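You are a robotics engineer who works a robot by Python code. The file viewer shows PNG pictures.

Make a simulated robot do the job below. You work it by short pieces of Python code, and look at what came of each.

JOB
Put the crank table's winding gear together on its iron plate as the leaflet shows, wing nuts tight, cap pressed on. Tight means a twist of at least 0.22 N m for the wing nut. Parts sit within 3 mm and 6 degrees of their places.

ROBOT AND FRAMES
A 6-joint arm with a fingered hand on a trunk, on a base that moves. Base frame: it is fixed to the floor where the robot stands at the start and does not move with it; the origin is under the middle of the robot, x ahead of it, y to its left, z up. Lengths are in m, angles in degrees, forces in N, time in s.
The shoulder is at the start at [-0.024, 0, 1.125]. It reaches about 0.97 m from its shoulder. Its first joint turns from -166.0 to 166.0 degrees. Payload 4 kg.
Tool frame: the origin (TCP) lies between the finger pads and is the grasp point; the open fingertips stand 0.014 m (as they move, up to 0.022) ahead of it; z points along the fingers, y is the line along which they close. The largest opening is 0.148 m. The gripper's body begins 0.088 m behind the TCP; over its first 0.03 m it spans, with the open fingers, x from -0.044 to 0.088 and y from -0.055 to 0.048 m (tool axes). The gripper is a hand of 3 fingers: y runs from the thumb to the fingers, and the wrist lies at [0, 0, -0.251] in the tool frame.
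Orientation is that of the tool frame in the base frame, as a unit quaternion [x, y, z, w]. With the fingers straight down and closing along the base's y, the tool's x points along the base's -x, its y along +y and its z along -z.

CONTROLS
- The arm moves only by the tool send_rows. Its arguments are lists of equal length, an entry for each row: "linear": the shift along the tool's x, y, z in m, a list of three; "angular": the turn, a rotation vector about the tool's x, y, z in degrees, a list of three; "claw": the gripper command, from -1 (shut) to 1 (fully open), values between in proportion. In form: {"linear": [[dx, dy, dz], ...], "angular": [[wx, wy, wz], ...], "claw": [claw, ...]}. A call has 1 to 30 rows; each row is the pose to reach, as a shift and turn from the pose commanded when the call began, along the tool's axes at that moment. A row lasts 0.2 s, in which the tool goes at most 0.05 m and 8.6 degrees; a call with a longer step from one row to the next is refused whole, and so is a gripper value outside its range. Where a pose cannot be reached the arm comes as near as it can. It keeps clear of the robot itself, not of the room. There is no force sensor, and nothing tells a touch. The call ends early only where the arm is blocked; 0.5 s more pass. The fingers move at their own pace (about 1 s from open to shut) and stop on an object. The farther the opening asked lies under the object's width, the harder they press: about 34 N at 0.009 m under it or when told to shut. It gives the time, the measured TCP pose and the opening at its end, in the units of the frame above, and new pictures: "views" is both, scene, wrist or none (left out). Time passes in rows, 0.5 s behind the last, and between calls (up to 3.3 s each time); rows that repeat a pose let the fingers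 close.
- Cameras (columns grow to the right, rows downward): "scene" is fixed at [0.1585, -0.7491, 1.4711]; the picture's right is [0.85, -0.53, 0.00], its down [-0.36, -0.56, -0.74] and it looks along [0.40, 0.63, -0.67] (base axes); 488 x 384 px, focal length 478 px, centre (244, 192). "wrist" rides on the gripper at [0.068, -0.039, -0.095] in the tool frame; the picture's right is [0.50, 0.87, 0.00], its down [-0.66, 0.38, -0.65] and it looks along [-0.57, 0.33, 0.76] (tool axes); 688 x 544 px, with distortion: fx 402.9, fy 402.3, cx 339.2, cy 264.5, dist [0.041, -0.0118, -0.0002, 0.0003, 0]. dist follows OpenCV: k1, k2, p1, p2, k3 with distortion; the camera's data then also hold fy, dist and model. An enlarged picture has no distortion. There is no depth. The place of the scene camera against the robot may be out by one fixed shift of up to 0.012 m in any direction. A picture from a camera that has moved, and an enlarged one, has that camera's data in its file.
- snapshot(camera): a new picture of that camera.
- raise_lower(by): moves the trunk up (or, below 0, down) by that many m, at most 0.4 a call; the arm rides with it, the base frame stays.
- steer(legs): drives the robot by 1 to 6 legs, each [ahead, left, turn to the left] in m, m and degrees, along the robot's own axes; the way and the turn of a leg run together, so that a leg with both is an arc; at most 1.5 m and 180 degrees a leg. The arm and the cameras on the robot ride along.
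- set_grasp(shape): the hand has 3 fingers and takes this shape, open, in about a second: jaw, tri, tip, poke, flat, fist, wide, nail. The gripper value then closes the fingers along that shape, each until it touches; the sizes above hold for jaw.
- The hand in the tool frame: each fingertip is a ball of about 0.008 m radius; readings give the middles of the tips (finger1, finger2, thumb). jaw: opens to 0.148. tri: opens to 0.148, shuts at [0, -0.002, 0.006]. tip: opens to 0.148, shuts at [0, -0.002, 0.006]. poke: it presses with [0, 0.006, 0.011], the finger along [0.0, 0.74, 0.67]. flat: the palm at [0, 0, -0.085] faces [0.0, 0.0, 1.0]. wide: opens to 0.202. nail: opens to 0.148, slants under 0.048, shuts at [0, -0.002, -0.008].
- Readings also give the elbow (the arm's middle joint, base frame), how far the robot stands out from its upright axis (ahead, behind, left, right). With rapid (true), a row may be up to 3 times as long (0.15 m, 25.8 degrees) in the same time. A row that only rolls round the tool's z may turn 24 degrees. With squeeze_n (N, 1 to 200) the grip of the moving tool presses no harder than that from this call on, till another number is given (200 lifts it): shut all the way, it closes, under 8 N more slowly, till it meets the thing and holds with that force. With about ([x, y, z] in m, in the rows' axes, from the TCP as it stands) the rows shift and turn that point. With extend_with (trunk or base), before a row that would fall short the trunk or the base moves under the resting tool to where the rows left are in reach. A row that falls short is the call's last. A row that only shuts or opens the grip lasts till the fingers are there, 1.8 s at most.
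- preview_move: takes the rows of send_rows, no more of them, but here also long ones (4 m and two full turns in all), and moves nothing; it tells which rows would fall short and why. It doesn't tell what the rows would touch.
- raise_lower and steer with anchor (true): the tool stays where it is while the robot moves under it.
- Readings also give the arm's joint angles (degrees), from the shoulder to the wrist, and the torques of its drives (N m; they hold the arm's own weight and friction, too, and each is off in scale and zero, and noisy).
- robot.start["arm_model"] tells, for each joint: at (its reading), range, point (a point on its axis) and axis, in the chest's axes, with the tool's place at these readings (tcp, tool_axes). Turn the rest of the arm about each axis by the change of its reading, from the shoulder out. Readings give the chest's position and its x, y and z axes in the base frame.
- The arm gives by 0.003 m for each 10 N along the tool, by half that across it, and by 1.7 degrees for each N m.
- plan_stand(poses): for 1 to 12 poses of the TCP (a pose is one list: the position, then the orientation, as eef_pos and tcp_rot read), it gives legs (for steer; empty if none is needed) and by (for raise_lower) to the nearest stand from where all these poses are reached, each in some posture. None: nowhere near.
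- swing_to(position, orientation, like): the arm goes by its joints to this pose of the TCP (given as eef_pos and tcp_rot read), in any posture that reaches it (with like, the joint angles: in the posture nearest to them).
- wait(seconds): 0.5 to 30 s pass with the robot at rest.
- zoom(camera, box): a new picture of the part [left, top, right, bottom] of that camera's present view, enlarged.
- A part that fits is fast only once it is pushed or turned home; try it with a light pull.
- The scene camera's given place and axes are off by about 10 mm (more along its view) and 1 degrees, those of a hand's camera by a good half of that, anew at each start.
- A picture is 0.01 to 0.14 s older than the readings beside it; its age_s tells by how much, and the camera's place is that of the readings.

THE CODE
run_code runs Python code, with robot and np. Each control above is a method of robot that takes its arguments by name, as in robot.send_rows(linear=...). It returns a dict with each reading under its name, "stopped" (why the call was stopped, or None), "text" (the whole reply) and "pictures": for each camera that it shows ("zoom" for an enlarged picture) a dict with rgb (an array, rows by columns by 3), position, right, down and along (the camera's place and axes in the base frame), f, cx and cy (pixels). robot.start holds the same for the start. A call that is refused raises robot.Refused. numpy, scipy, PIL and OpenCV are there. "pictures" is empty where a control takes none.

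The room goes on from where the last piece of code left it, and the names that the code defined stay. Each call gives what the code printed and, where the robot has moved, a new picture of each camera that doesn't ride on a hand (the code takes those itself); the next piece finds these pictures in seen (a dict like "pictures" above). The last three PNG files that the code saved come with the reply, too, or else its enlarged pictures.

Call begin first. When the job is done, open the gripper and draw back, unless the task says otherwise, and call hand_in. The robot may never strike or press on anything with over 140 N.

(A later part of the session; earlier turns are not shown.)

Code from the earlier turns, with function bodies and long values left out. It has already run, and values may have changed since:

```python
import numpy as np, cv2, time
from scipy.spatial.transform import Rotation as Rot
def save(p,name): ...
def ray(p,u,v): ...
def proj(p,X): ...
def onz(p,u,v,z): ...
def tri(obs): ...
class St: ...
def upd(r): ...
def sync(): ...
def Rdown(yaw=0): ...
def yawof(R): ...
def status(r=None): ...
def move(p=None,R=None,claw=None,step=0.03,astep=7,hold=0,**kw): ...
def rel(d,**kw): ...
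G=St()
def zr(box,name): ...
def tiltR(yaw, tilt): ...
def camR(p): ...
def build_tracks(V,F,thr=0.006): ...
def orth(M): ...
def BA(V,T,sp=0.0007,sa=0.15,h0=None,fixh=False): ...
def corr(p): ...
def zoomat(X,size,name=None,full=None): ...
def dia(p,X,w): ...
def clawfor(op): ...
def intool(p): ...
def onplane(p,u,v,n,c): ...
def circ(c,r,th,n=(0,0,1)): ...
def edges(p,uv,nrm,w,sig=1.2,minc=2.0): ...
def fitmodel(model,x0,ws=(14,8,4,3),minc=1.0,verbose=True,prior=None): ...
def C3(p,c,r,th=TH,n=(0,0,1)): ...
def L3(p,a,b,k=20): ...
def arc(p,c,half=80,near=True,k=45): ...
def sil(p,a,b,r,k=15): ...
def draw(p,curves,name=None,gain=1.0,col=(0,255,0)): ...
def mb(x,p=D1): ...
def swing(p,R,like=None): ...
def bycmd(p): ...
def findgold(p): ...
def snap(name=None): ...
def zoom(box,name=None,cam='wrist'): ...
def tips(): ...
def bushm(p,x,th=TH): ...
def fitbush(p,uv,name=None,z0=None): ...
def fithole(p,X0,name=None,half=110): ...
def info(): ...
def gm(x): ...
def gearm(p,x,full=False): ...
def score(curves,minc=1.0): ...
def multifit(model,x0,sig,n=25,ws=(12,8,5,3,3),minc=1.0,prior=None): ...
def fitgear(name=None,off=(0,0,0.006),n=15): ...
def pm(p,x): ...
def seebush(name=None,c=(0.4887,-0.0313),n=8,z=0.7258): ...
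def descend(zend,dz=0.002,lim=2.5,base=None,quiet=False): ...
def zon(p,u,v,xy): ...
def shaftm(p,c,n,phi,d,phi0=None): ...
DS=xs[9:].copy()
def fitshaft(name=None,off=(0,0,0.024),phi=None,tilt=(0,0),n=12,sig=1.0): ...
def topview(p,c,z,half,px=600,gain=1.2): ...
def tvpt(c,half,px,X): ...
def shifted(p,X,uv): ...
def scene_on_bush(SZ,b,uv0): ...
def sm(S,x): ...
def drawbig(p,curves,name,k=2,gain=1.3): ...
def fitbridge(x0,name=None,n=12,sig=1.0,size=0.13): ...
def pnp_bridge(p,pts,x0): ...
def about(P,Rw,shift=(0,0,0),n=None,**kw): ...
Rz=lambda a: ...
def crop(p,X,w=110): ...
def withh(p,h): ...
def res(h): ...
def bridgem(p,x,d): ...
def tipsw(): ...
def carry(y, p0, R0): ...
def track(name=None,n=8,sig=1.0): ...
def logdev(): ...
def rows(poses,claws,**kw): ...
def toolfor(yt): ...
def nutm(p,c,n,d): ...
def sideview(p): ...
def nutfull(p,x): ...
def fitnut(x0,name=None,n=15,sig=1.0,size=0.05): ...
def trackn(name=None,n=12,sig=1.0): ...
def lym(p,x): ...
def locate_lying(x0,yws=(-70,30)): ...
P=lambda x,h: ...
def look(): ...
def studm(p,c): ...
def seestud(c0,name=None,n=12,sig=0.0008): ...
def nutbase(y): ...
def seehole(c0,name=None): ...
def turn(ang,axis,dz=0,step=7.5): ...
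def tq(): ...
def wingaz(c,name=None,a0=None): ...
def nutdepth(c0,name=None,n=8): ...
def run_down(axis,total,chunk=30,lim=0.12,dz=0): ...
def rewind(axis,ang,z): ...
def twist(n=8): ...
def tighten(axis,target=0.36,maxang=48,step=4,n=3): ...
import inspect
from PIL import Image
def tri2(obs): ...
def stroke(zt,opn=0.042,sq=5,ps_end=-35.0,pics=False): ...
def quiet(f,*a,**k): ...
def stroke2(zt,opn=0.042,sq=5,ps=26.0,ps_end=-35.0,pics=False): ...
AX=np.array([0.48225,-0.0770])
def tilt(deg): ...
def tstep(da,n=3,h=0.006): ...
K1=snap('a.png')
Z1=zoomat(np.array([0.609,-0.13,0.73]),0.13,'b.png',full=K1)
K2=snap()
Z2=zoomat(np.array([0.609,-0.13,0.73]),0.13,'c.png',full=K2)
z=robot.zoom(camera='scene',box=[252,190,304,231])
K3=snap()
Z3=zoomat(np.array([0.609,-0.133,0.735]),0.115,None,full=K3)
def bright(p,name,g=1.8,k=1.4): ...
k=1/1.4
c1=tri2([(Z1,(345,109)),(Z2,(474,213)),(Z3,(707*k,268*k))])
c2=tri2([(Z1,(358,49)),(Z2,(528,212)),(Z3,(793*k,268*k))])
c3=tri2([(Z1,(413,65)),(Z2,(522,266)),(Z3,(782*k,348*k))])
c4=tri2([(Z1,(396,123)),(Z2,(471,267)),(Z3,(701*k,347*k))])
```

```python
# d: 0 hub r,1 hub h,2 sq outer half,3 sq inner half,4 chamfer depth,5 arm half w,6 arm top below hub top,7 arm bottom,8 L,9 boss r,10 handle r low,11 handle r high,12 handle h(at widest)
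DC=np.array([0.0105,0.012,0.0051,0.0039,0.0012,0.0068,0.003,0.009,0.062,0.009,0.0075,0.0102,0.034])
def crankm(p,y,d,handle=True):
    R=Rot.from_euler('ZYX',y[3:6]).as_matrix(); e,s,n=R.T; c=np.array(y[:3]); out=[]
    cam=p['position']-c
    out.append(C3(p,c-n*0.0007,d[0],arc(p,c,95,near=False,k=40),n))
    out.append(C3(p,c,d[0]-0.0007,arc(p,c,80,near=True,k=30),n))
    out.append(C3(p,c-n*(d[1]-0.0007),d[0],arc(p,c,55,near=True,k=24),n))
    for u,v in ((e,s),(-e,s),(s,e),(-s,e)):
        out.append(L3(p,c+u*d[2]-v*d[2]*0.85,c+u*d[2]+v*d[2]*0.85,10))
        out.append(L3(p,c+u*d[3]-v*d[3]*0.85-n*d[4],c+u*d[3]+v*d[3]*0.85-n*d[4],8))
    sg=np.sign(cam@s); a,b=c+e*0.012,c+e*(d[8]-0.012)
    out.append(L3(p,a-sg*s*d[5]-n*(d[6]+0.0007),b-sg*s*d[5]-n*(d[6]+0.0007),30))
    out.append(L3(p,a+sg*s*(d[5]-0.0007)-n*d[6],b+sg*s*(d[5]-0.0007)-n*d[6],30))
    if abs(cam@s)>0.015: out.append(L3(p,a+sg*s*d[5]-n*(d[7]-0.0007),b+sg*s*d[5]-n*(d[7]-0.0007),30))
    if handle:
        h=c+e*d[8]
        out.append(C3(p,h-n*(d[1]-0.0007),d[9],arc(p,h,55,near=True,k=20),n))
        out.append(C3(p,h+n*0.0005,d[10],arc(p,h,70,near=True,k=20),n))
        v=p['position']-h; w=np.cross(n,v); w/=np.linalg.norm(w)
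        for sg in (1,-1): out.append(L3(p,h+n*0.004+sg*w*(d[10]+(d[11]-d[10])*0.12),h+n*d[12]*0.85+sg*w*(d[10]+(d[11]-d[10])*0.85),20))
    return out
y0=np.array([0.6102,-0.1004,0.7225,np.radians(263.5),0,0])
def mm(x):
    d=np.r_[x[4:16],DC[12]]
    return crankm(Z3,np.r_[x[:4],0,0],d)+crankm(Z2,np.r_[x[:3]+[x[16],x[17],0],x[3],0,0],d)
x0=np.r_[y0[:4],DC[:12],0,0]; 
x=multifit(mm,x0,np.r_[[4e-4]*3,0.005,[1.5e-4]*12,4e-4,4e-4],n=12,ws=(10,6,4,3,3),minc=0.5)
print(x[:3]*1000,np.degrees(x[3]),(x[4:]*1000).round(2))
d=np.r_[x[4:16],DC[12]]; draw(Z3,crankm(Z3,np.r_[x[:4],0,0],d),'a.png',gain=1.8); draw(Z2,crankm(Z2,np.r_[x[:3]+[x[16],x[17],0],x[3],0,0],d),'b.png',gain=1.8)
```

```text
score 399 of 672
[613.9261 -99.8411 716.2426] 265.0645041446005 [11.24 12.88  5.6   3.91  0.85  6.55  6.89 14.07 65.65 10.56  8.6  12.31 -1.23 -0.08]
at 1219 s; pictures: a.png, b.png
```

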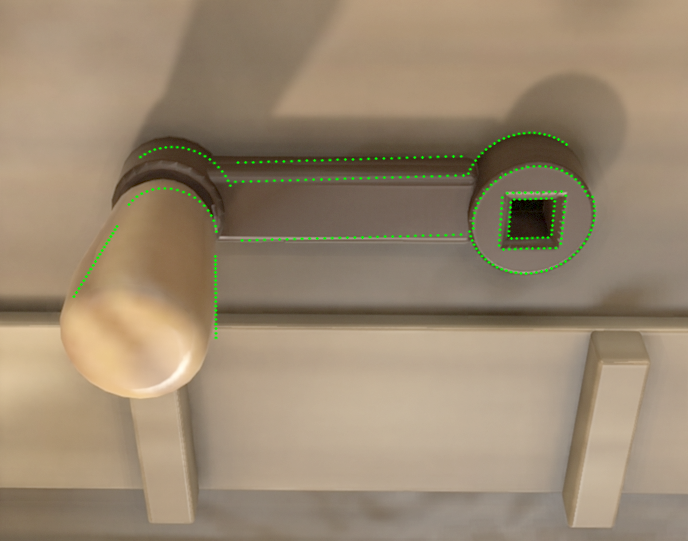

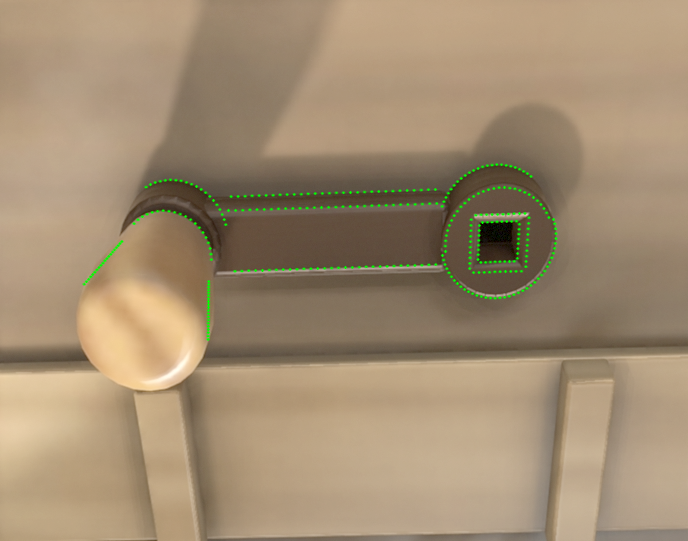

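```python
def gam(p,g=1.8):
    q={k:v for k,v in p.items() if k in('position','right','down','along','f','cx','cy','cp','cR','fy','dist','model')}
    q['rgb']=np.clip(255*(p['rgb']/255.)**(1/g),0,255).astype(np.uint8); return q
print(Z3.keys())
G3,G2,G1=gam(Z3),gam(Z2),gam(Z1)
def mh(x): 
    d=DC.copy(); d[0],d[1],d[2],d[3],d[4]=x[3:8]
    return crankm(G3,np.r_[x[:2],0.7105+d[1],x[2],0,0],d,False)[:11]
x=multifit(mh,[0.6105,-0.1004,np.radians(263.5),*DC[:5]],np.r_[3e-4,3e-4,0.01,[1.5e-4]*5],n=15,ws=(8,5,3,3),minc=0.6); print(x[:2]*1000,np.degrees(x[2]),x[3:]*1000)
yk=np.r_[x[:2],0.7105+x[4],x[2],0,0]; DC[:5]=x[3:8]
e=np.array([np.cos(x[2]),np.sin(x[2]),0]); s=np.array([-e[1],e[0],0])
def loc(X): X=np.array(X)-yk[:3]; return (np.array([X@e,X@s,X[2]])*1000).round(1)
for nm,uv in [('far top edge',(480*k,335*k)),('near top edge',(480*k,257*k)),('near bottom',(480*k,221*k)),('far top edge2',(330*k,335*k)),('far top edge3',(640*k,336*k))]:
    print(nm,[loc(onz(Z3,uv[0],uv[1],zz)) for zz in (0.7205,0.7195,0.7185,0.7145,0.7135,0.7125)])
print('boss near bottom',loc(onz(Z3,238*k,191*k,0.7108)))
print('handle top',loc(tri2([(Z1,(288,505)),(Z2,(143,332)),(Z3,(190*k,478*k))])[0]))
draw(G3,crankm(G3,yk,DC),'a.png')
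```

```text
dict_keys(['position', 'right', 'down', 'along', 'f', 'cx', 'cy', 'age_s', 'rgb', 'tp', 'tR', 'raw', 'corrected', 'cp', 'cR', '_s1.2'])
  score 132 of 166
[ 610.3553 -100.5775] 262.39781087356175 [10.8706 12.2975  5.3351  3.7192  0.8028]
far top edge [array([32.7,  5.5, -2.3]), array([32.7,  6. , -3.3]), array([32.7,  6.6, -4.3]), array([32.7,  8.8, -8.3]), array([32.7,  9.3, -9.3]), array([ 32.7,   9.9, -10.3])]
near top edge [array([32.8, -5.3, -2.3]), array([32.8, -4.8, -3.3]), array([32.8, -4.3, -4.3]), array([32.8, -2.3, -8.3]), array([32.8, -1.8, -9.3]), array([ 32.8,  -1.3, -10.3])]
near bottom [array([ 32.8, -10. ,  -2.3]), array([32.8, -9.5, -3.3]), array([32.9, -9.1, -4.3]), array([32.9, -7.2, -8.3]), array([32.9, -6.7, -9.3]), array([ 32.9,  -6.3, -10.3])]
far top edge2 [array([51.8,  5.8, -2.3]), array([51.9,  6.3, -3.3]), array([52.1,  6.9, -4.3]), array([52.5,  9.1, -8.3]), array([52.6,  9.7, -9.3]), array([ 52.8,  10.2, -10.3])]
far top edge3 [array([12.3,  5.2, -2.3]), array([12.2,  5.8, -3.3]), array([12.1,  6.4, -4.3]), array([11.6,  8.6, -8.3]), array([11.5,  9.1, -9.3]), array([ 11.4,   9.7, -10.3])]
boss near bottom [ 63.5  -9.  -12. ]
handle top [62.7  1.1 38.9]
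at 1219 s; pictures: a.png
```

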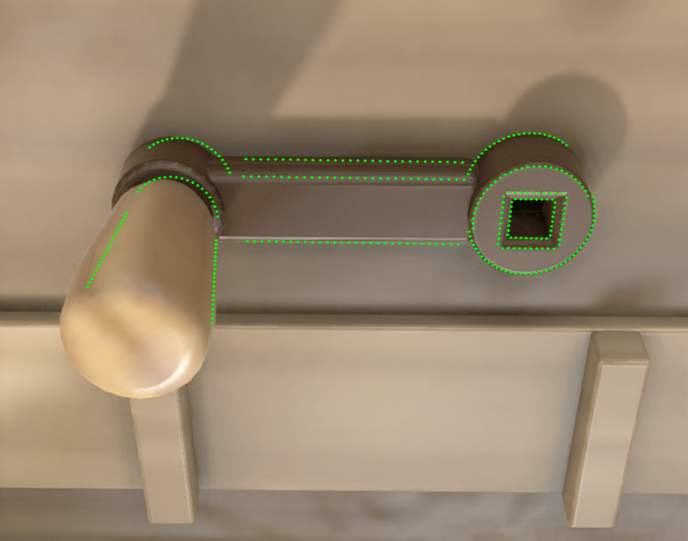

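```python
DC[5:]=[0.0061,0.0022,0.0108,0.063,0.0093,0.0076,0.0108,0.033]; yk[3]=np.radians(263.2)
def mh2(x):
    d=DC.copy(); d[5:8]=x[1:4]; d[9:12]=x[4:7]; d[8]=x[7]
    return crankm(G3,np.r_[yk[:3],x[0],0,0],d)[11:]
x=fitmodel(mh2,np.r_[yk[3],DC[5:8],DC[9:12],DC[8]],ws=(6,4,3,3),minc=0.5,verbose=False); print(np.degrees(x[0]),x[1:]*1000)
d=DC.copy(); d[5:8]=x[1:4]; d[9:12]=x[4:7]; d[8]=x[7]; draw(G3,crankm(G3,np.r_[yk[:3],x[0],0,0],d),'a.png')
HC=yk[:3]+0.063*np.array([np.cos(yk[3]),np.sin(yk[3]),0]); print(HC)
move([0.59,-0.14,0.82]); move([HC[0],HC[1],0.80],Rdown(13),claw=clawfor(0.046),hold=4); info()
K4=snap('b.png'); Z4=gam(zoomat(np.array([0.607,-0.13,0.73]),0.115,None,full=K4)); draw(Z4,crankm(Z4,yk,DC),'c.png')
```

```text
263.0347028221858 [ 5.5184  3.395  14.1362  9.7321  7.5009 11.2906 62.4891]
[ 0.6029 -0.1631  0.7228]
cmd z 0.8000 dev [-0.2 -0.4 -1. ] dyaw -0.14 tq [1.15, -27.6, -0.03, -5.38, 0.06, 0.0, -0.08] tip r [29.4 31.7 30.7] z [6.5 5.4 5.7]
at 1222 s; pictures: scene, a.png, b.png, c.png
```

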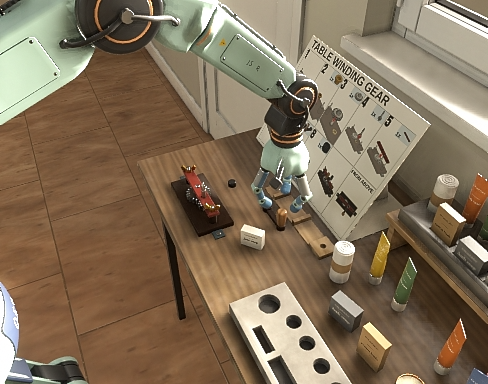

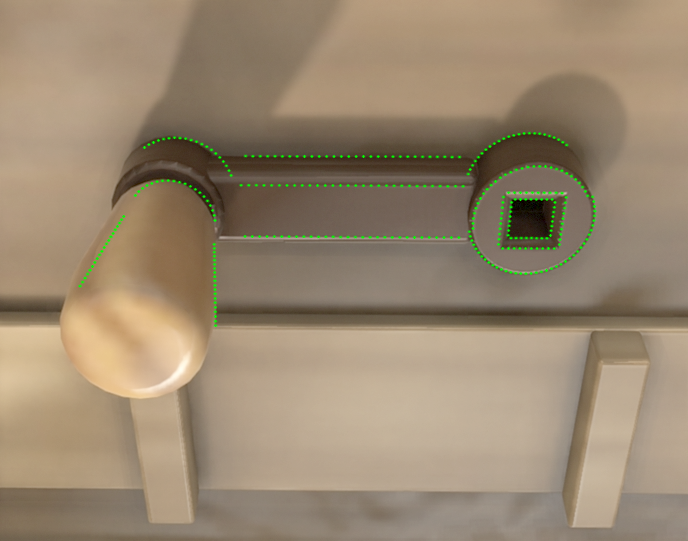

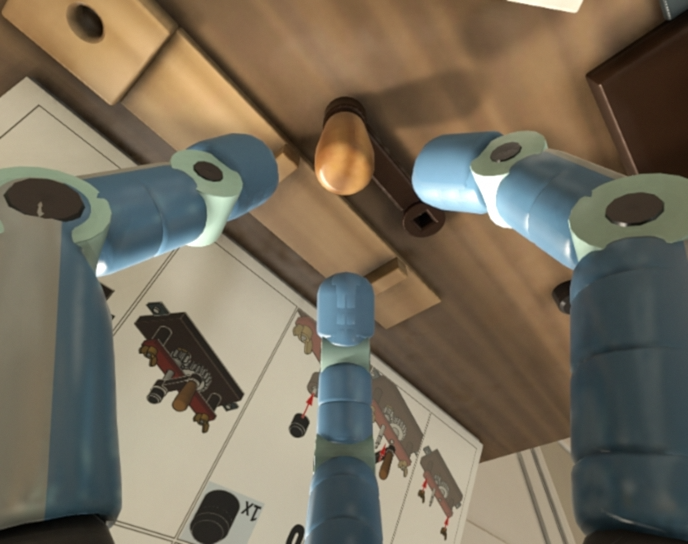

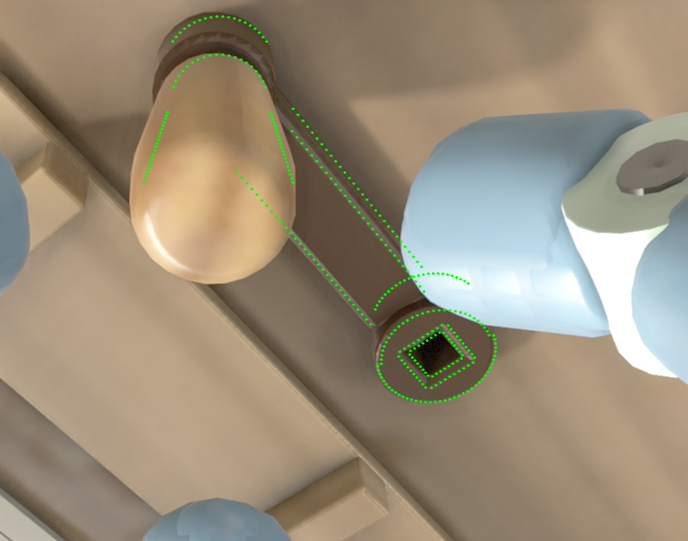

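```python
DC[5:]=[0.0061,0.0024,0.0108,0.0628,0.0096,0.0075,0.0113,0.033]
move([HC[0]+0.0002,HC[1]-0.0003,0.7535],step=0.008,hold=2); info()
K5=snap('a.png'); Z5=gam(zoomat(np.array([0.606,-0.128,0.722]),0.105,None,full=K5)); draw(Z5,crankm(Z5,yk,DC),'b.png')
```

```text
cmd z 0.7535 dev [-0.1 -0.1  0.2] dyaw -0.14 tq [1.13, -28.02, -0.09, -4.88, -0.01, -0.1, -0.09] tip r [29.4 31.7 30.7] z [6.5 5.4 5.7]
at 1223 s; pictures: scene, a.png, b.png
```

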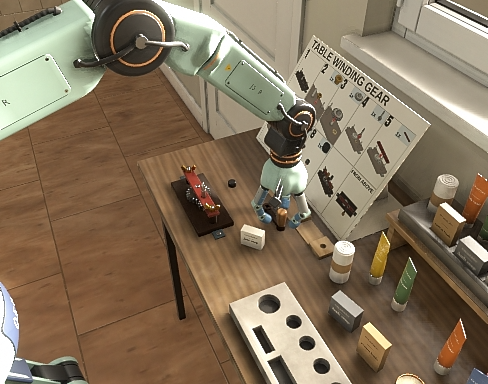

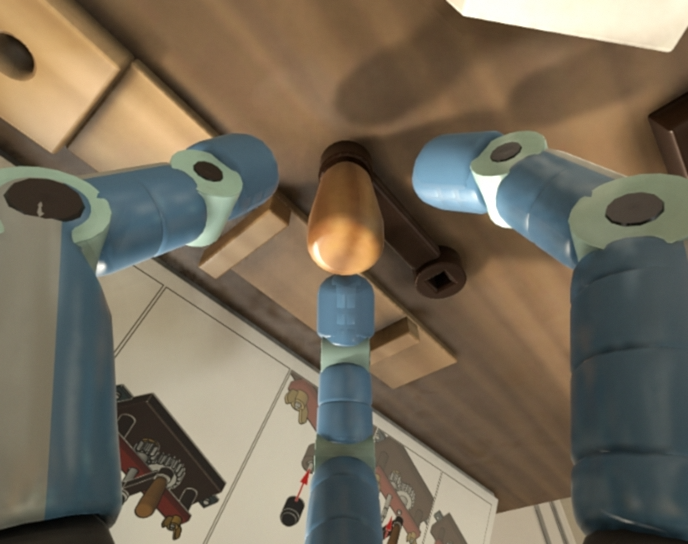

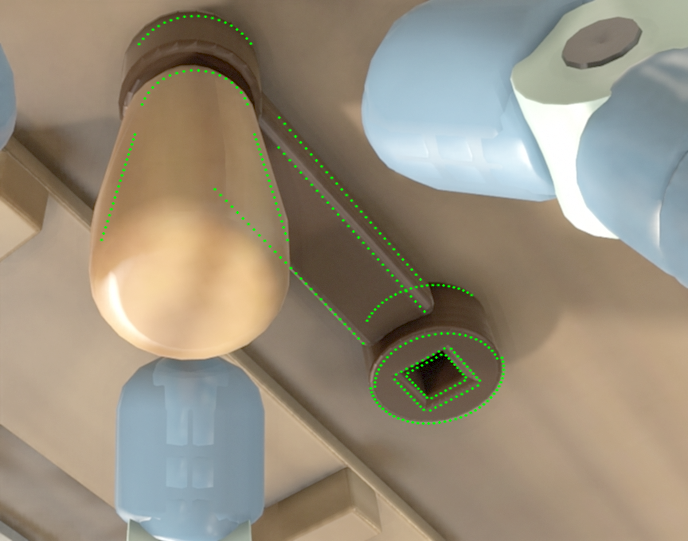

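```python
def crankv(p,y,d=None):
    d=DC if d is None else d
    R=Rot.from_euler('ZYX',y[3:6]).as_matrix(); e,s,n=R.T; c=np.array(y[:3]); out=[]; h=c+e*d[8]
    out.append(C3(p,c-n*0.0006,d[0]-0.0001,arc(p,c,100,near=False,k=50),n))
    for u,v in ((e,s),(-e,s),(s,e),(-s,e)):
        out.append(L3(p,c+u*d[2]-v*d[2]*0.85,c+u*d[2]+v*d[2]*0.85,10))
    sg=np.sign((p['position']-c)@s)
    out.append(L3(p,c+e*0.011-sg*s*d[5]-n*(d[6]+0.0007),c+e*0.022-sg*s*d[5]-n*(d[6]+0.0007),14))
    out.append(C3(p,h-n*(d[1]-0.0007),d[9],arc(p,h,60,near=True,k=30),n))
    out.append(C3(p,h+n*0.0002,d[10],arc(p,h,60,near=True,k=24),n))
    v=p['position']-h; w=np.cross(n,v); w/=np.linalg.norm(w)
    hz=h+n*0.0335; v=p['position']-hz; v/=np.linalg.norm(v)
    return out
def fitcrank(y0,name=None,n=14,sig=1.0,p=None):
    R=Rot.from_euler('ZYX',y0[3:6]); 
    p=p or gam(zoomat(y0[:3]+R.apply([0.028,0,-0.002]),0.1))
    y=multifit(lambda y:crankv(p,y),y0,np.array([5e-4,5e-4,5e-4,0.01,0.01,0.01])*sig,n=n,ws=(12,8,5,3,3),minc=0.6)
    print('crank',y[:3]*1000,'ypr',np.degrees(y[3:]),'in tool',G.cR.inv().apply(y[:3]-G.cp)*1000)
    if name: draw(p,crankv(p,y),name)
    return y,p
yr,_=fitcrank(yk,'a.png',p=Z5); yr2,_=fitcrank(yk)
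move(claw=-1,squeeze_n=6,hold=5); info(); print(G.last['opening'])
y,p=fitcrank(yr,'b.png',sig=1.5); snap('c.png')
```

```text
score 111 of 158
crank [ 609.7127 -102.0706  723.9212] ypr [263.1867  -0.725   -0.1209] in tool [-20.2511  58.3025  29.5788]
  score 104 of 158
crank [ 609.7201 -102.0966  723.9718] ypr [263.141   -0.7758  -0.1296] in tool [-20.2525  58.2755  29.5282]
cmd z 0.7535 dev [ 0.  -0.1  0.1] dyaw -0.14 tq [1.1, -28.36, 0.01, -5.44, 0.04, -0.02, -0.13] tip r [15.6 17.  18.2] z [5.7 5.5 4.4]
0.0211
  score 103 of 158
crank [ 609.2632 -102.5223  724.0482] ypr [264.063   -0.7162  -0.3999] in tool [-19.7115  57.9635  29.4518]
at 1226 s; pictures: scene, a.png, b.png, c.png
```

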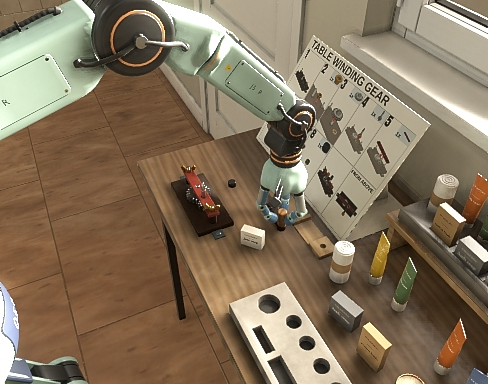

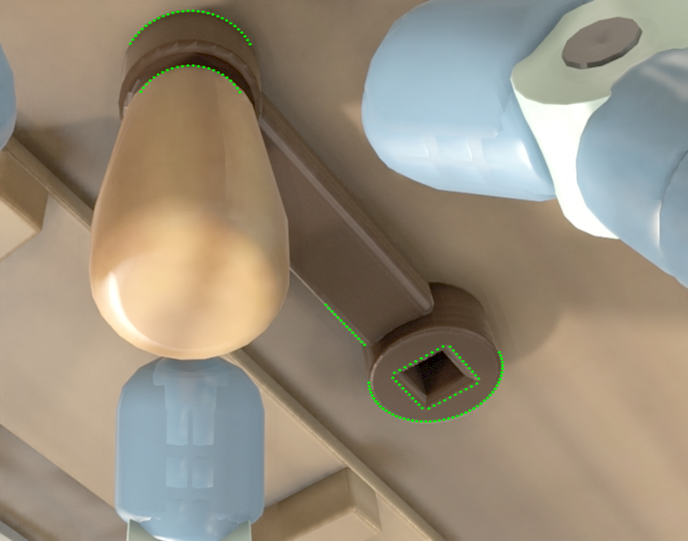

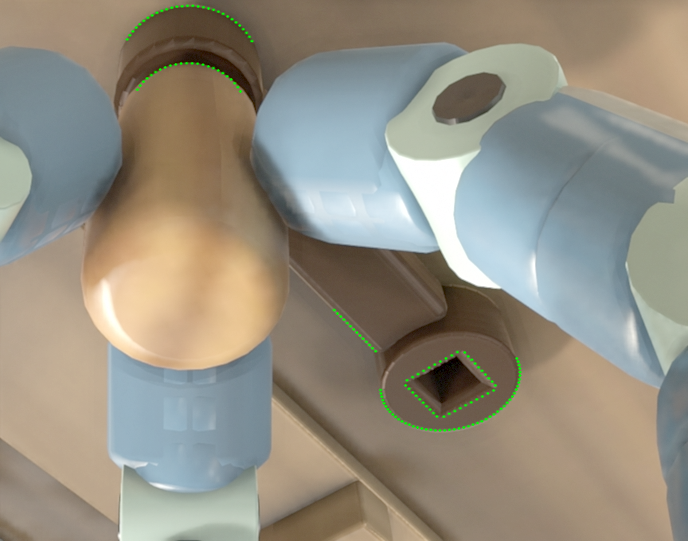

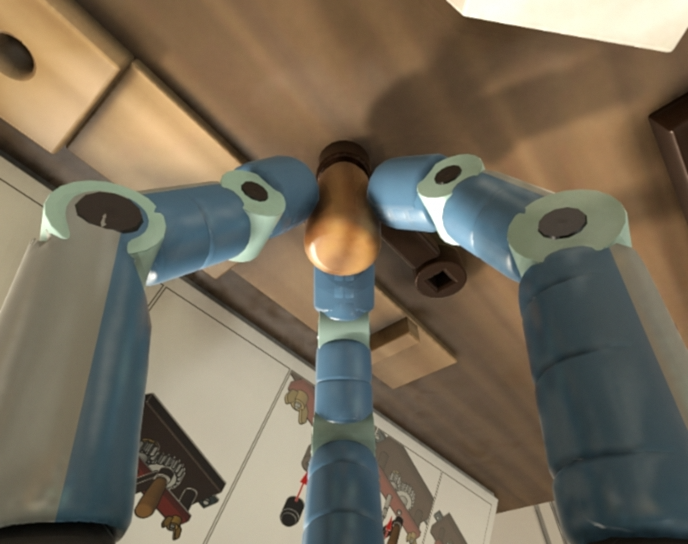

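```python
move(claw=-1,squeeze_n=16,hold=5); info(); print(G.last['opening'])
y,p=fitcrank(y,'a.png',sig=1.5); G.hold=(y,G.cp.copy(),G.cR)
def trackc(name=None,n=14,sig=1.3):
    y,p=fitcrank(carry(*G.hold),name,n=n,sig=sig); G.hold=(y,G.cp.copy(),G.cR); return y
rel([0,0,0.007],step=0.002,hold=2); info(); y=trackc('b.png',sig=2)
upd(robot.wait(seconds=2)); y=trackc()
```

```text
cmd z 0.7535 dev [ 0.  -0.1  0. ] dyaw -0.14 tq [1.16, -28.37, -0.25, -5.68, 0.02, -0.01, -0.11] tip r [15.4 17.4 16.5] z [5.1 4.9 4.9]
0.0211
  score 107 of 158
crank [ 609.5767 -102.559   724.0082] ypr [264.2068  -0.9871   0.1223] in tool [-20.0087  57.8572  29.4918]
cmd z 0.7605 dev [0.4 0.4 0.6] dyaw -0.14 tq [0.92, -28.08, -0.17, -5.66, 0.06, 0.06, -0.11] tip r [15.4 17.4 16.5] z [5.1 4.9 4.9]
  score 116 of 158
crank [ 609.9165 -102.7166  730.2211] ypr [-95.9249  -1.3851   0.5163] in tool [-20.3044  57.6272  30.2789]
  score 110 of 158
crank [ 609.8934 -102.7159  730.2365] ypr [-95.9107  -1.3881   0.4795] in tool [-20.282   57.6331  30.2635]
at 1230 s; pictures: scene, a.png, b.png
```

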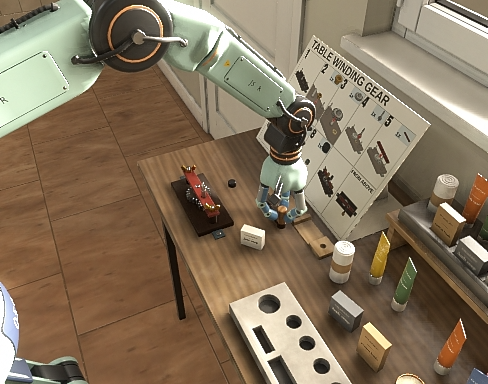

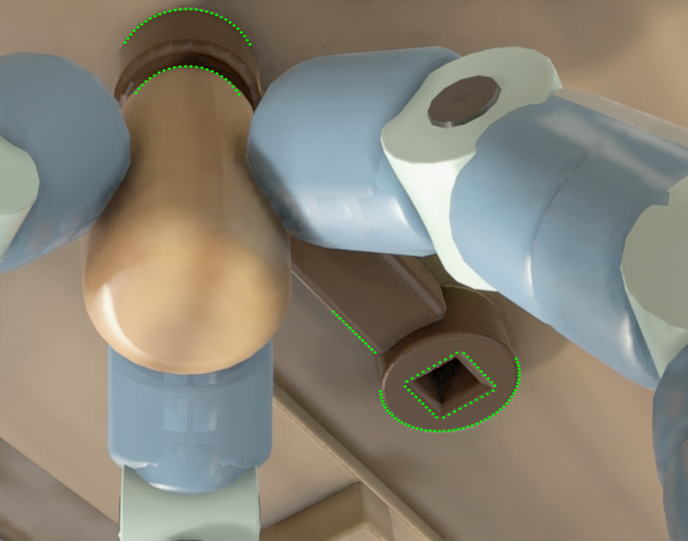

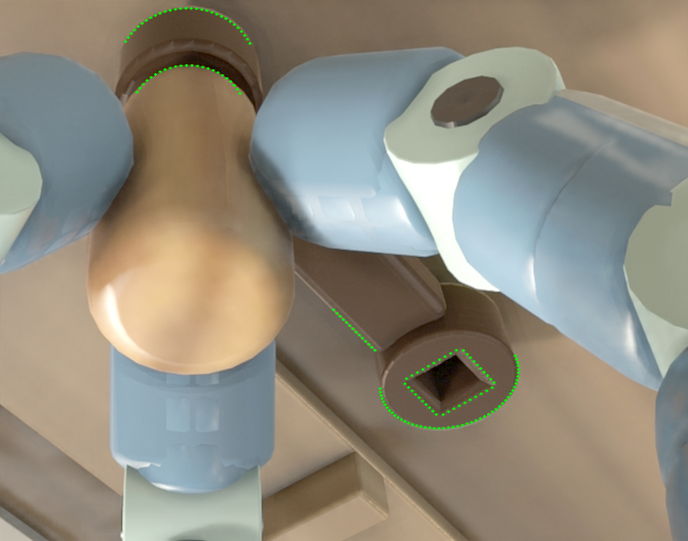

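```python
move([G.cp[0],G.cp[1],0.865],step=0.015)
move([0.426,-0.023,0.875],Rdown(-78),step=0.02,astep=5,hold=2); status()
y=trackc('b.png'); K6=snap('a.png'); Z6=zoomat(np.array([0.4884,-0.0305,0.787]),0.045,'c.png',full=K6)
```

```text
t 1236.3 p [ 0.4258 -0.0232  0.8742] yaw -77.8 z-axis [-0.004 -0.005 -1.   ] open 0.0211 stop None q [-16.5, 29.1, 0.0, 111.1, -4.3, 32.5, 7.6]
  score 111 of 158
crank [487.0217 -30.0969 844.4672] ypr [174.0791  -1.5851   1.0936] in tool [-19.629   58.2127  30.5328]
at 1236 s; pictures: scene, b.png, a.png, c.png
```

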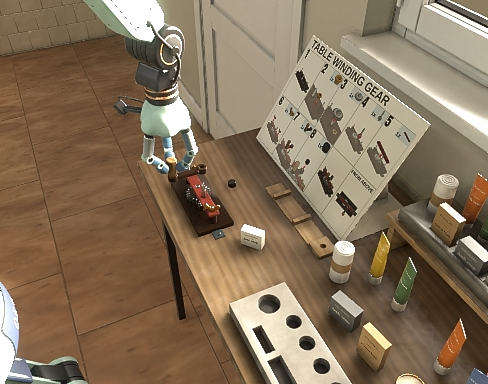

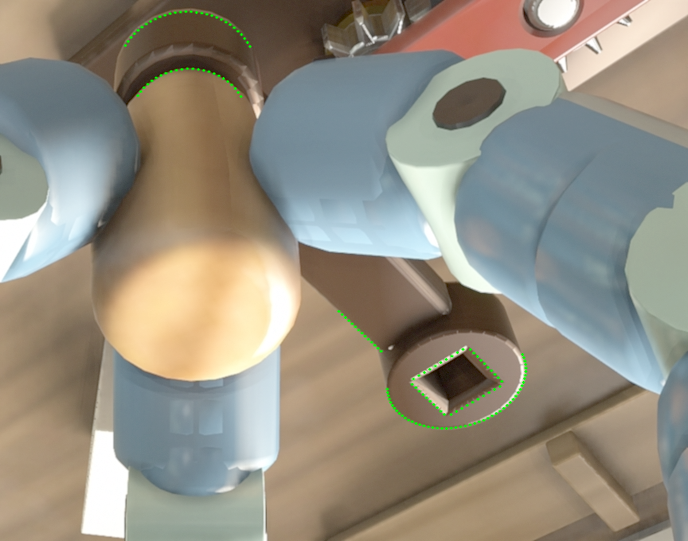

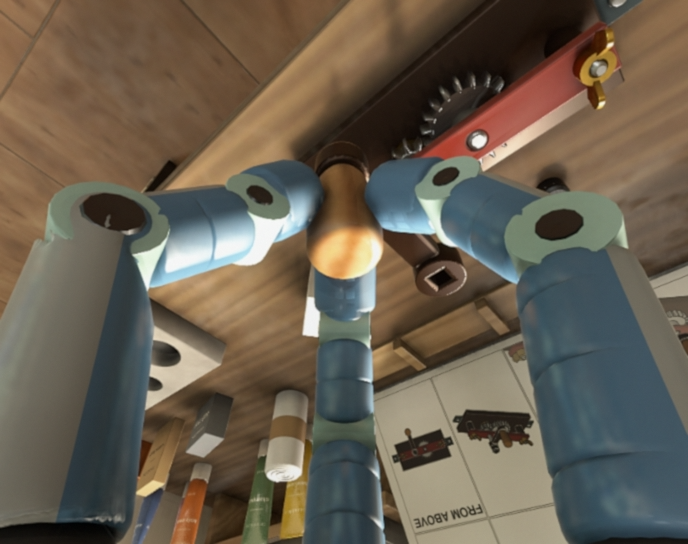

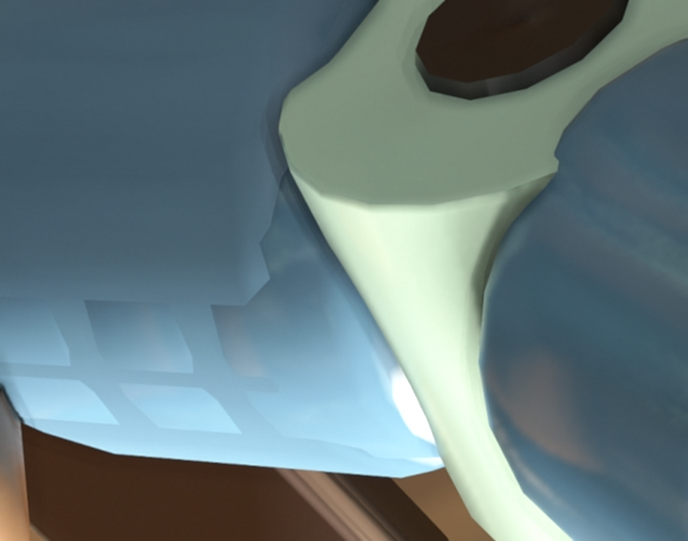

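```python
SH=np.array([0.4884,-0.0305,0.7969])
move([0.465,-0.075,0.86],hold=1); K7=snap(); Z7=zoomat(SH-[0,0,0.010],0.035,'a.png',full=K7)
move([0.400,-0.015,0.852],hold=1); K8=snap('c.png'); Z8=zoomat(SH-[0,0,0.010],0.04,'b.png',full=K8)
```

```text
at 1238 s; pictures: scene, a.png, c.png, b.png
```

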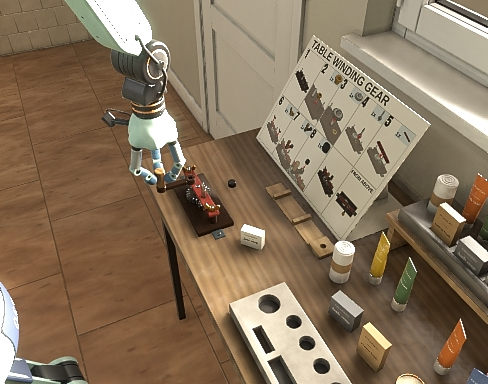

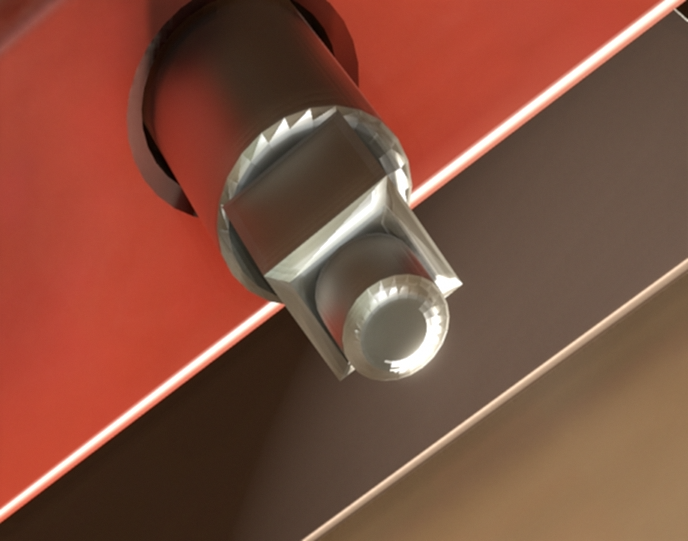

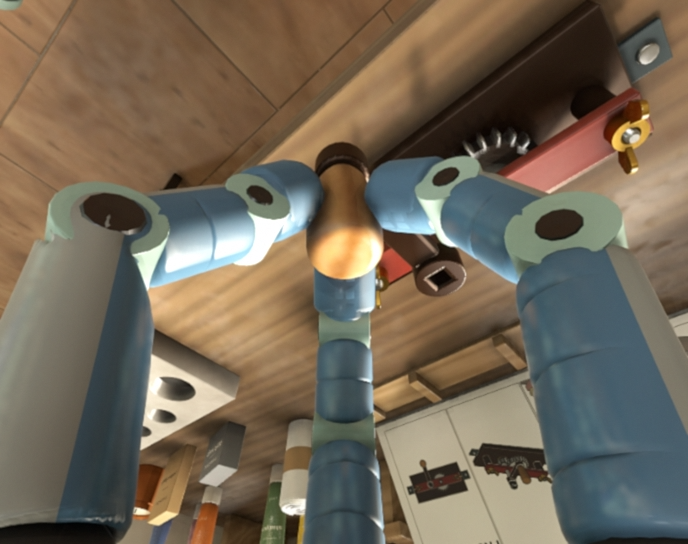

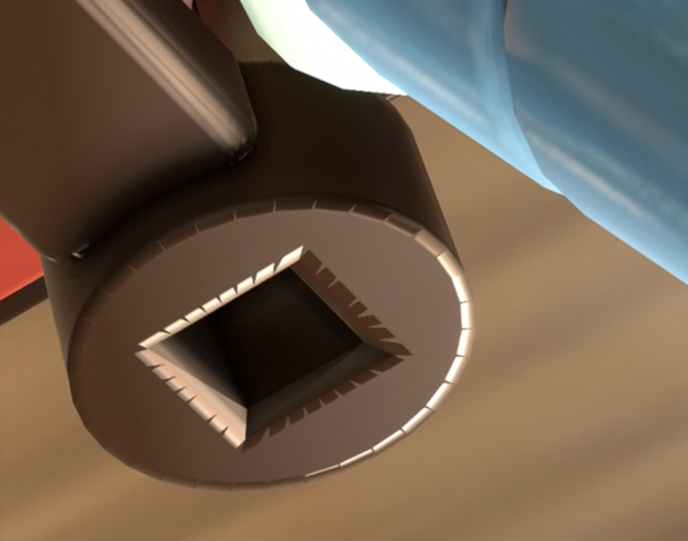

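```python
tp=np.array(onz(Z7,396,335,0.7969)); print('tip',tp*1000)
for zz in (0.787,0.788,0.789):
    Q=np.array([onz(Z7,u,v,zz) for u,v in [(265,275),(389,174),(463,285),(341,380)]])
    D=np.roll(Q,-1,0)-Q; print(zz,Q.mean(0)*1000,np.linalg.norm(D,axis=1)*1000,np.degrees(np.arctan2(D[:,1],D[:,0]))%90)
for zz in (0.777,0.778,0.779):
    Q=np.array([onz(Z7,u,v,zz) for u,v in [(223,205),(338,111)]]); D=Q[1]-Q[0]; nrm=np.array([D[1],-D[0],0])/np.linalg.norm(D)
    print(zz,(Q.mean(0)+nrm*0.0035)*1000,np.linalg.norm(D)*1000,np.degrees(np.arctan2(D[1],D[0])))
Q=np.array([onz(Z7,u,v,0.7576) for u,v in [(10,517),(680,3)]]); D=Q[1]-Q[0]; print('bridge edge az',np.degrees(np.arctan2(D[1],D[0])))
move([0.380,-0.020,0.845],hold=1); K8=snap('c.png'); Z8=zoomat(SH-[0,0,0.006],0.04,'b.png',full=K8)
```

```text
tip [488.5005 -30.2006 796.9   ]
0.787 [489.4649 -30.0815 787.    ] [7.1098 7.1459 7.0271 7.0987] [84.7331 84.3259 84.349  84.9922]
0.788 [489.0417 -30.0386 788.    ] [7.0678 7.1037 6.9855 7.0567] [84.7331 84.3259 84.349  84.9922]
0.789 [488.6185 -29.9958 789.    ] [7.0257 7.0614 6.944  7.0148] [84.7331 84.3259 84.349  84.9922]
0.777 [488.9373 -30.1002 777.    ] 6.906273904284658 84.16418363743415
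0.778 [488.5601 -30.0616 778.    ] 6.867723093160588 84.16418363743355
0.779 [488.1829 -30.0231 779.    ] 6.8291722820364935 84.16418363743433
bridge edge az 83.06384117376489
at 1239 s; pictures: scene, c.png, b.png
```

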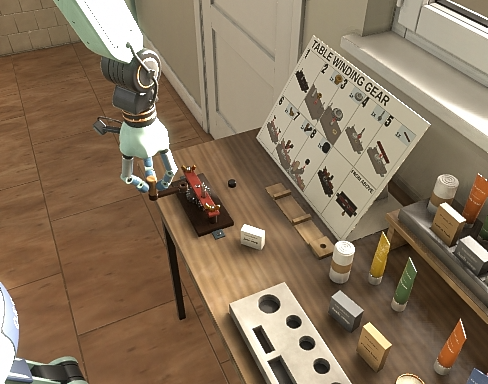

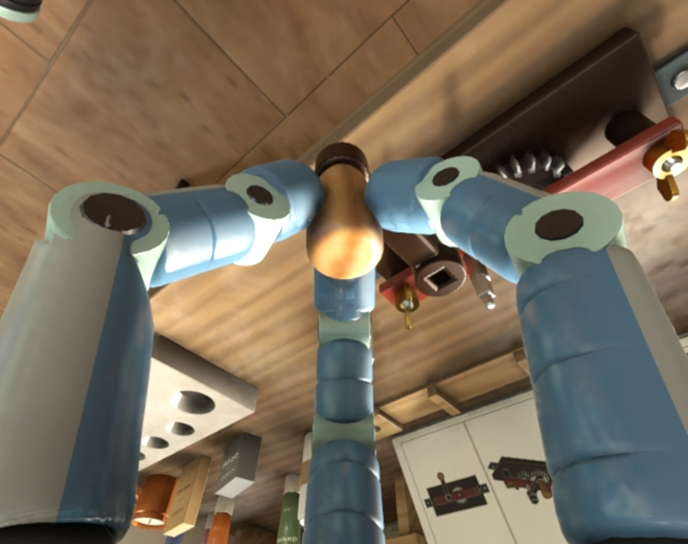

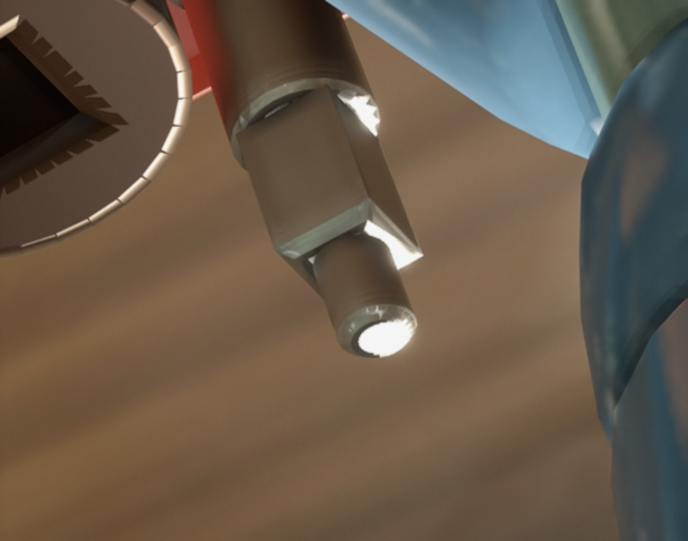

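```python
print('tip',np.array(onz(Z8,383,338,0.7969))*1000, tri2([(Z7,(396,335)),(Z8,(383,338))]))
y=trackc()
def ctarget(z,xy=(0.4885,-0.0302),yaw=174.5): return np.r_[xy[0]-0.0012,xy[1]+0.0005,z+0.0012,np.radians([yaw,-0.75,-0.12])]
pt,Rt=toolfor(ctarget(0.818)); move([G.cp[0],G.cp[1],pt[2]+0.003]); move(pt,Rt,step=0.012,hold=2); y=trackc()
pt,Rt=toolfor(ctarget(0.8122)); move(pt,Rt,step=0.003,hold=2); y=trackc('b.png'); info(); status()
z=robot.zoom(camera='scene',box=[160,150,240,213]); Image.fromarray(z['pictures']['zoom']['rgb']).resize((976,768),Image.LANCZOS).save('a.png')
```

```text
tip [489.3245 -30.2368 796.9   ] (array([ 0.4882, -0.03  ,  0.7978]), [0.2, 0.2])
  score 108 of 158
crank [440.9201 -27.9792 813.9232] ypr [173.2891  -2.0304  -0.0031] in tool [-20.4708  57.9299  31.0768]
  score 103 of 158
crank [487.2745 -29.0294 819.2101] ypr [175.0363  -1.041    1.7977] in tool [-19.8122  58.0585  31.0661]
  score 103 of 158
crank [487.4201 -29.3316 813.2818] ypr [174.83   -0.689  -0.286] in tool [-19.4821  58.2515  31.1998]
cmd z 0.8428 dev [-0.6  0.2  0.1] dyaw 0.14 tq [0.41, -21.86, -0.1, -3.58, 0.07, -0.06, -0.12] tip r [15.2 17.6 16.4] z [5.3 5.5 4. ]
t 1242.0 p [ 0.4248 -0.0238  0.8429] yaw -77.2 z-axis [ 0.032  0.036 -0.999] open 0.0211 stop None q [-15.4, 32.1, 0.0, 113.3, -1.5, 24.7, 3.8]
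at 1242 s; pictures: scene, b.png, a.png
```

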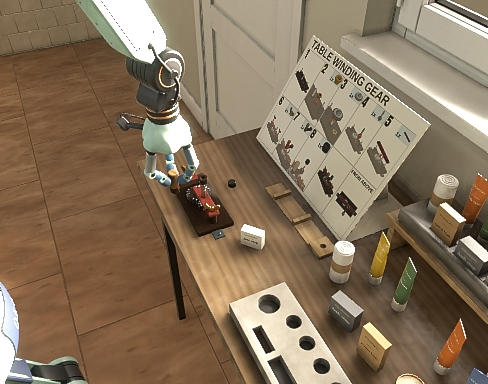

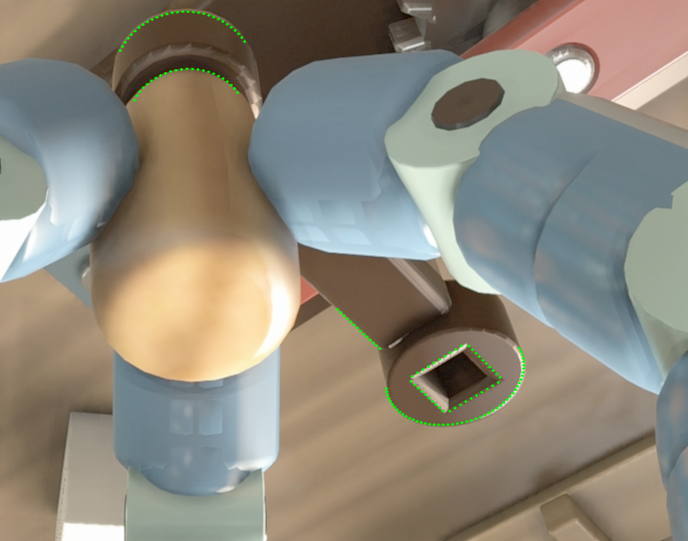

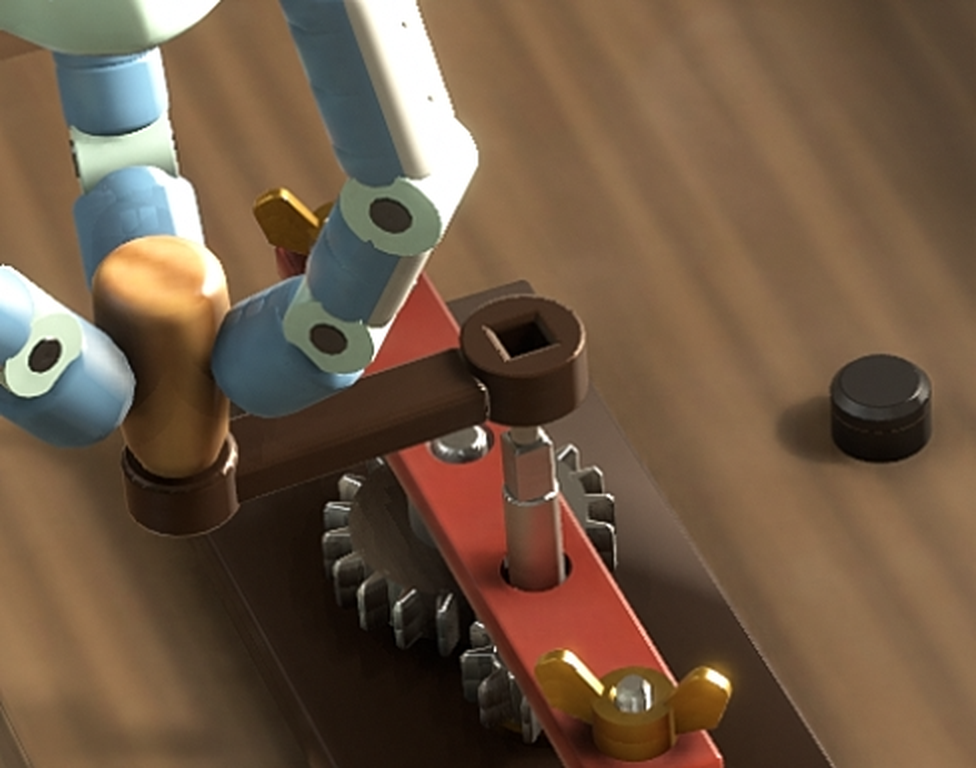

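```python
def htop(p,y,hp):
    R=Rot.from_euler('ZYX',y[3:6]).as_matrix(); e,s,n=R.T; h=np.array(y[:3])+e*DC[8]+n*hp[0]+s*hp[2]*0
    th=arc(p,h,105,near=False,k=60); a=arc(p,h,0.001,near=False,k=1)[0]
    # outline of a torus-like rounded end: ring radius hp[1], tube radius hp[2]
    v=p['position']-h; v/=np.linalg.norm(v)
    A=np.array([1.,0,0]); A-=n*(A@n); A/=np.linalg.norm(A); B=np.cross(n,A)
    def pts(t):
        rad=np.cos(t)[:,None]*A+np.sin(t)[:,None]*B; Cn=h+rad*hp[1]; vv=p['position']-Cn; tan=np.cross(n,rad)
        m=np.cross(tan,vv); m/=np.linalg.norm(m,axis=1,keepdims=True); m*=np.sign((m*rad).sum(1))[:,None]
        return Cn+m*hp[2]
    return (p,pts(th),pts(th+0.01))
ytrue=np.r_[yr[:3],yr[3],0,0]
# reference: level crank on the table, hub top at its known height
def mref(x): 
    yy=np.r_[x[0],x[1],0.7228,x[2],0,0]; d=DC.copy(); d[8],d[9],d[10]=x[3:6]
    return crankv(Z5,yy,d)+[htop(Z5,np.r_[yy[:3]+(d[8]-DC[8])*np.array([np.cos(x[2]),np.sin(x[2]),0]),yy[3:]],x[6:9])]
x=multifit(mref,[0.6102,-0.1011,np.radians(263.1),DC[8],DC[9],DC[10],0.0335,0.006,0.0052],[2e-4,2e-4,0.003,2e-4,1e-4,1e-4,5e-4,3e-4,3e-4],n=14,ws=(12,8,5,3,3),minc=0.6)
print(x[:2]*1000,np.degrees(x[2]),x[3:]*1000); draw(Z5,mref(x),'a.png')
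DC[8:11]=x[3:6]; HP=x[6:9].copy()
def crankw(p,y): return crankv(p,y)+[htop(p,y,HP)]
def fitcrank(y0,name=None,n=14,sig=1.0,p=None):
    R=Rot.from_euler('ZYX',y0[3:6]); 
    p=p or gam(zoomat(y0[:3]+R.apply([0.028,0,-0.002]),0.104))
    y=multifit(lambda y:crankw(p,y),y0,np.array([5e-4,5e-4,5e-4,0.01,0.01,0.01])*sig,n=n,ws=(12,8,5,3,3),minc=0.6)
    print('crank',y[:3]*1000,'ypr',np.degrees(y[3:]),'in tool',G.cR.inv().apply(y[:3]-G.cp)*1000)
    if name: draw(p,crankw(p,y),name)
    return y,p
yr3,_=fitcrank(np.r_[x[:2],0.7228,x[2],0,0],p=Z5)
y=trackc('b.png'); y=trackc()
```

```text
score 165 of 218
[ 610.2006 -101.108 ] 263.4278002066113 [62.9689  9.8776  7.5704 34.5681  5.2061  5.95  ]
  score 160 of 218
crank [ 610.1598 -101.199   722.8828] ypr [263.4629  -0.0369   0.1765] in tool [-118.707   158.9465  122.9434]
  score 134 of 218
crank [488.0553 -29.7438 812.5469] ypr [174.7821  -0.4401  -1.2568] in tool [-20.0415  58.7539  31.9401]
  score 137 of 218
crank [488.0827 -29.7447 812.5192] ypr [174.8053  -0.4353  -1.2416] in tool [-20.0491  58.7794  31.9686]
at 1242 s; pictures: a.png, b.png
```

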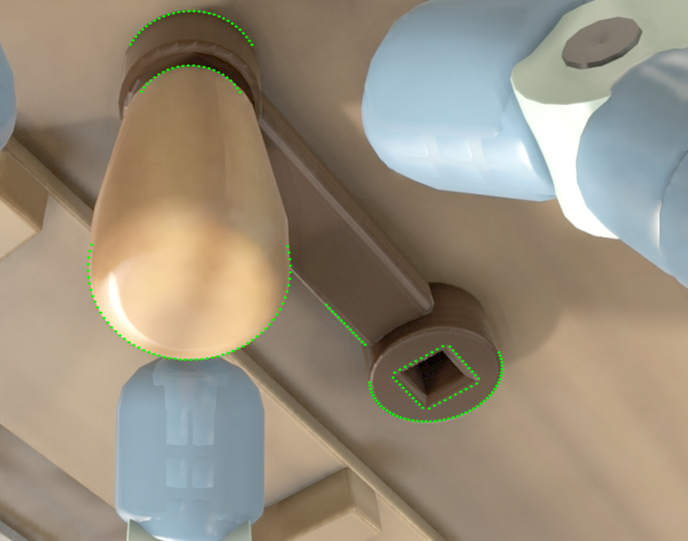

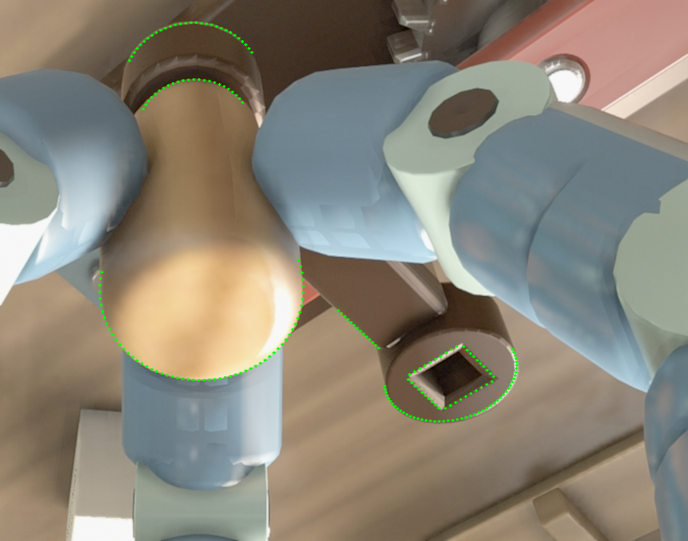

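```python
def ctarget(z,xy=(0.4885,-0.0302),yaw=174.6): return np.r_[xy[0],xy[1],z,np.radians([yaw,0,0.1])]
pt,Rt=toolfor(ctarget(0.8115)); move(pt,Rt,step=0.003,hold=2); y=trackc()
b0=twist(4)[0]; print(b0)
for zz in (0.8085,0.806,0.8035):
    pt,Rt=toolfor(ctarget(zz)); move(pt,step=0.002,hold=1); info(); y=trackc()
p=gam(zoomat(y[:3],0.035)); draw(p,crankw(p,y)+[C3(p,[0.4885,-0.0302,0.7969],0.0016)],'b.png')
z=robot.zoom(camera='scene',box=[175,165,225,204]); Image.fromarray(z['pictures']['zoom']['rgb']).resize((976,768),Image.LANCZOS).save('a.png')
```

```text
score 132 of 218
crank [488.3809 -30.1056 811.6187] ypr [174.6201  -0.0305   0.1432] in tool [-19.9312  58.6879  31.8465]
[  0.4075 -21.2975   0.0175  -3.645    0.0975  -0.0625  -0.105 ]
cmd z 0.8381 dev [-0.4  0.9  0.3] dyaw 0.31 tq [0.63, -21.08, 0.1, -3.85, 0.03, -0.12, -0.09] tip r [15.2 15.9 16.4] z [5.3 4.4 4. ]
  score 137 of 218
crank [488.6277 -30.2801 808.3213] ypr [174.6154  -0.0038   0.0708] in tool [-20.0416  58.8047  31.9965]
cmd z 0.8358 dev [-0.   1.9 -1.3] dyaw 0.31 tq [0.42, -21.46, -0.07, -3.65, 0.06, -0.12, -0.08] tip r [15.2 15.9 16.4] z [5.3 4.4 4. ]
  score 140 of 218
crank [488.5383 -30.1832 805.943 ] ypr [174.6345   0.0001   0.0777] in tool [-20.0646  58.8356  32.0501]
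cmd z 0.8334 dev [-1.3  0.8 -0.5] dyaw 0.31 tq [0.42, -21.46, -0.02, -3.75, 0.03, -0.09, -0.11] tip r [15.2 15.9 16.4] z [5.3 4.4 4. ]
  score 134 of 218
crank [488.5251 -30.1758 803.4938] ypr [174.6069   0.0126   0.0575] in tool [-20.0937  58.8494  32.0566]
at 1247 s; pictures: scene, b.png, a.png
```

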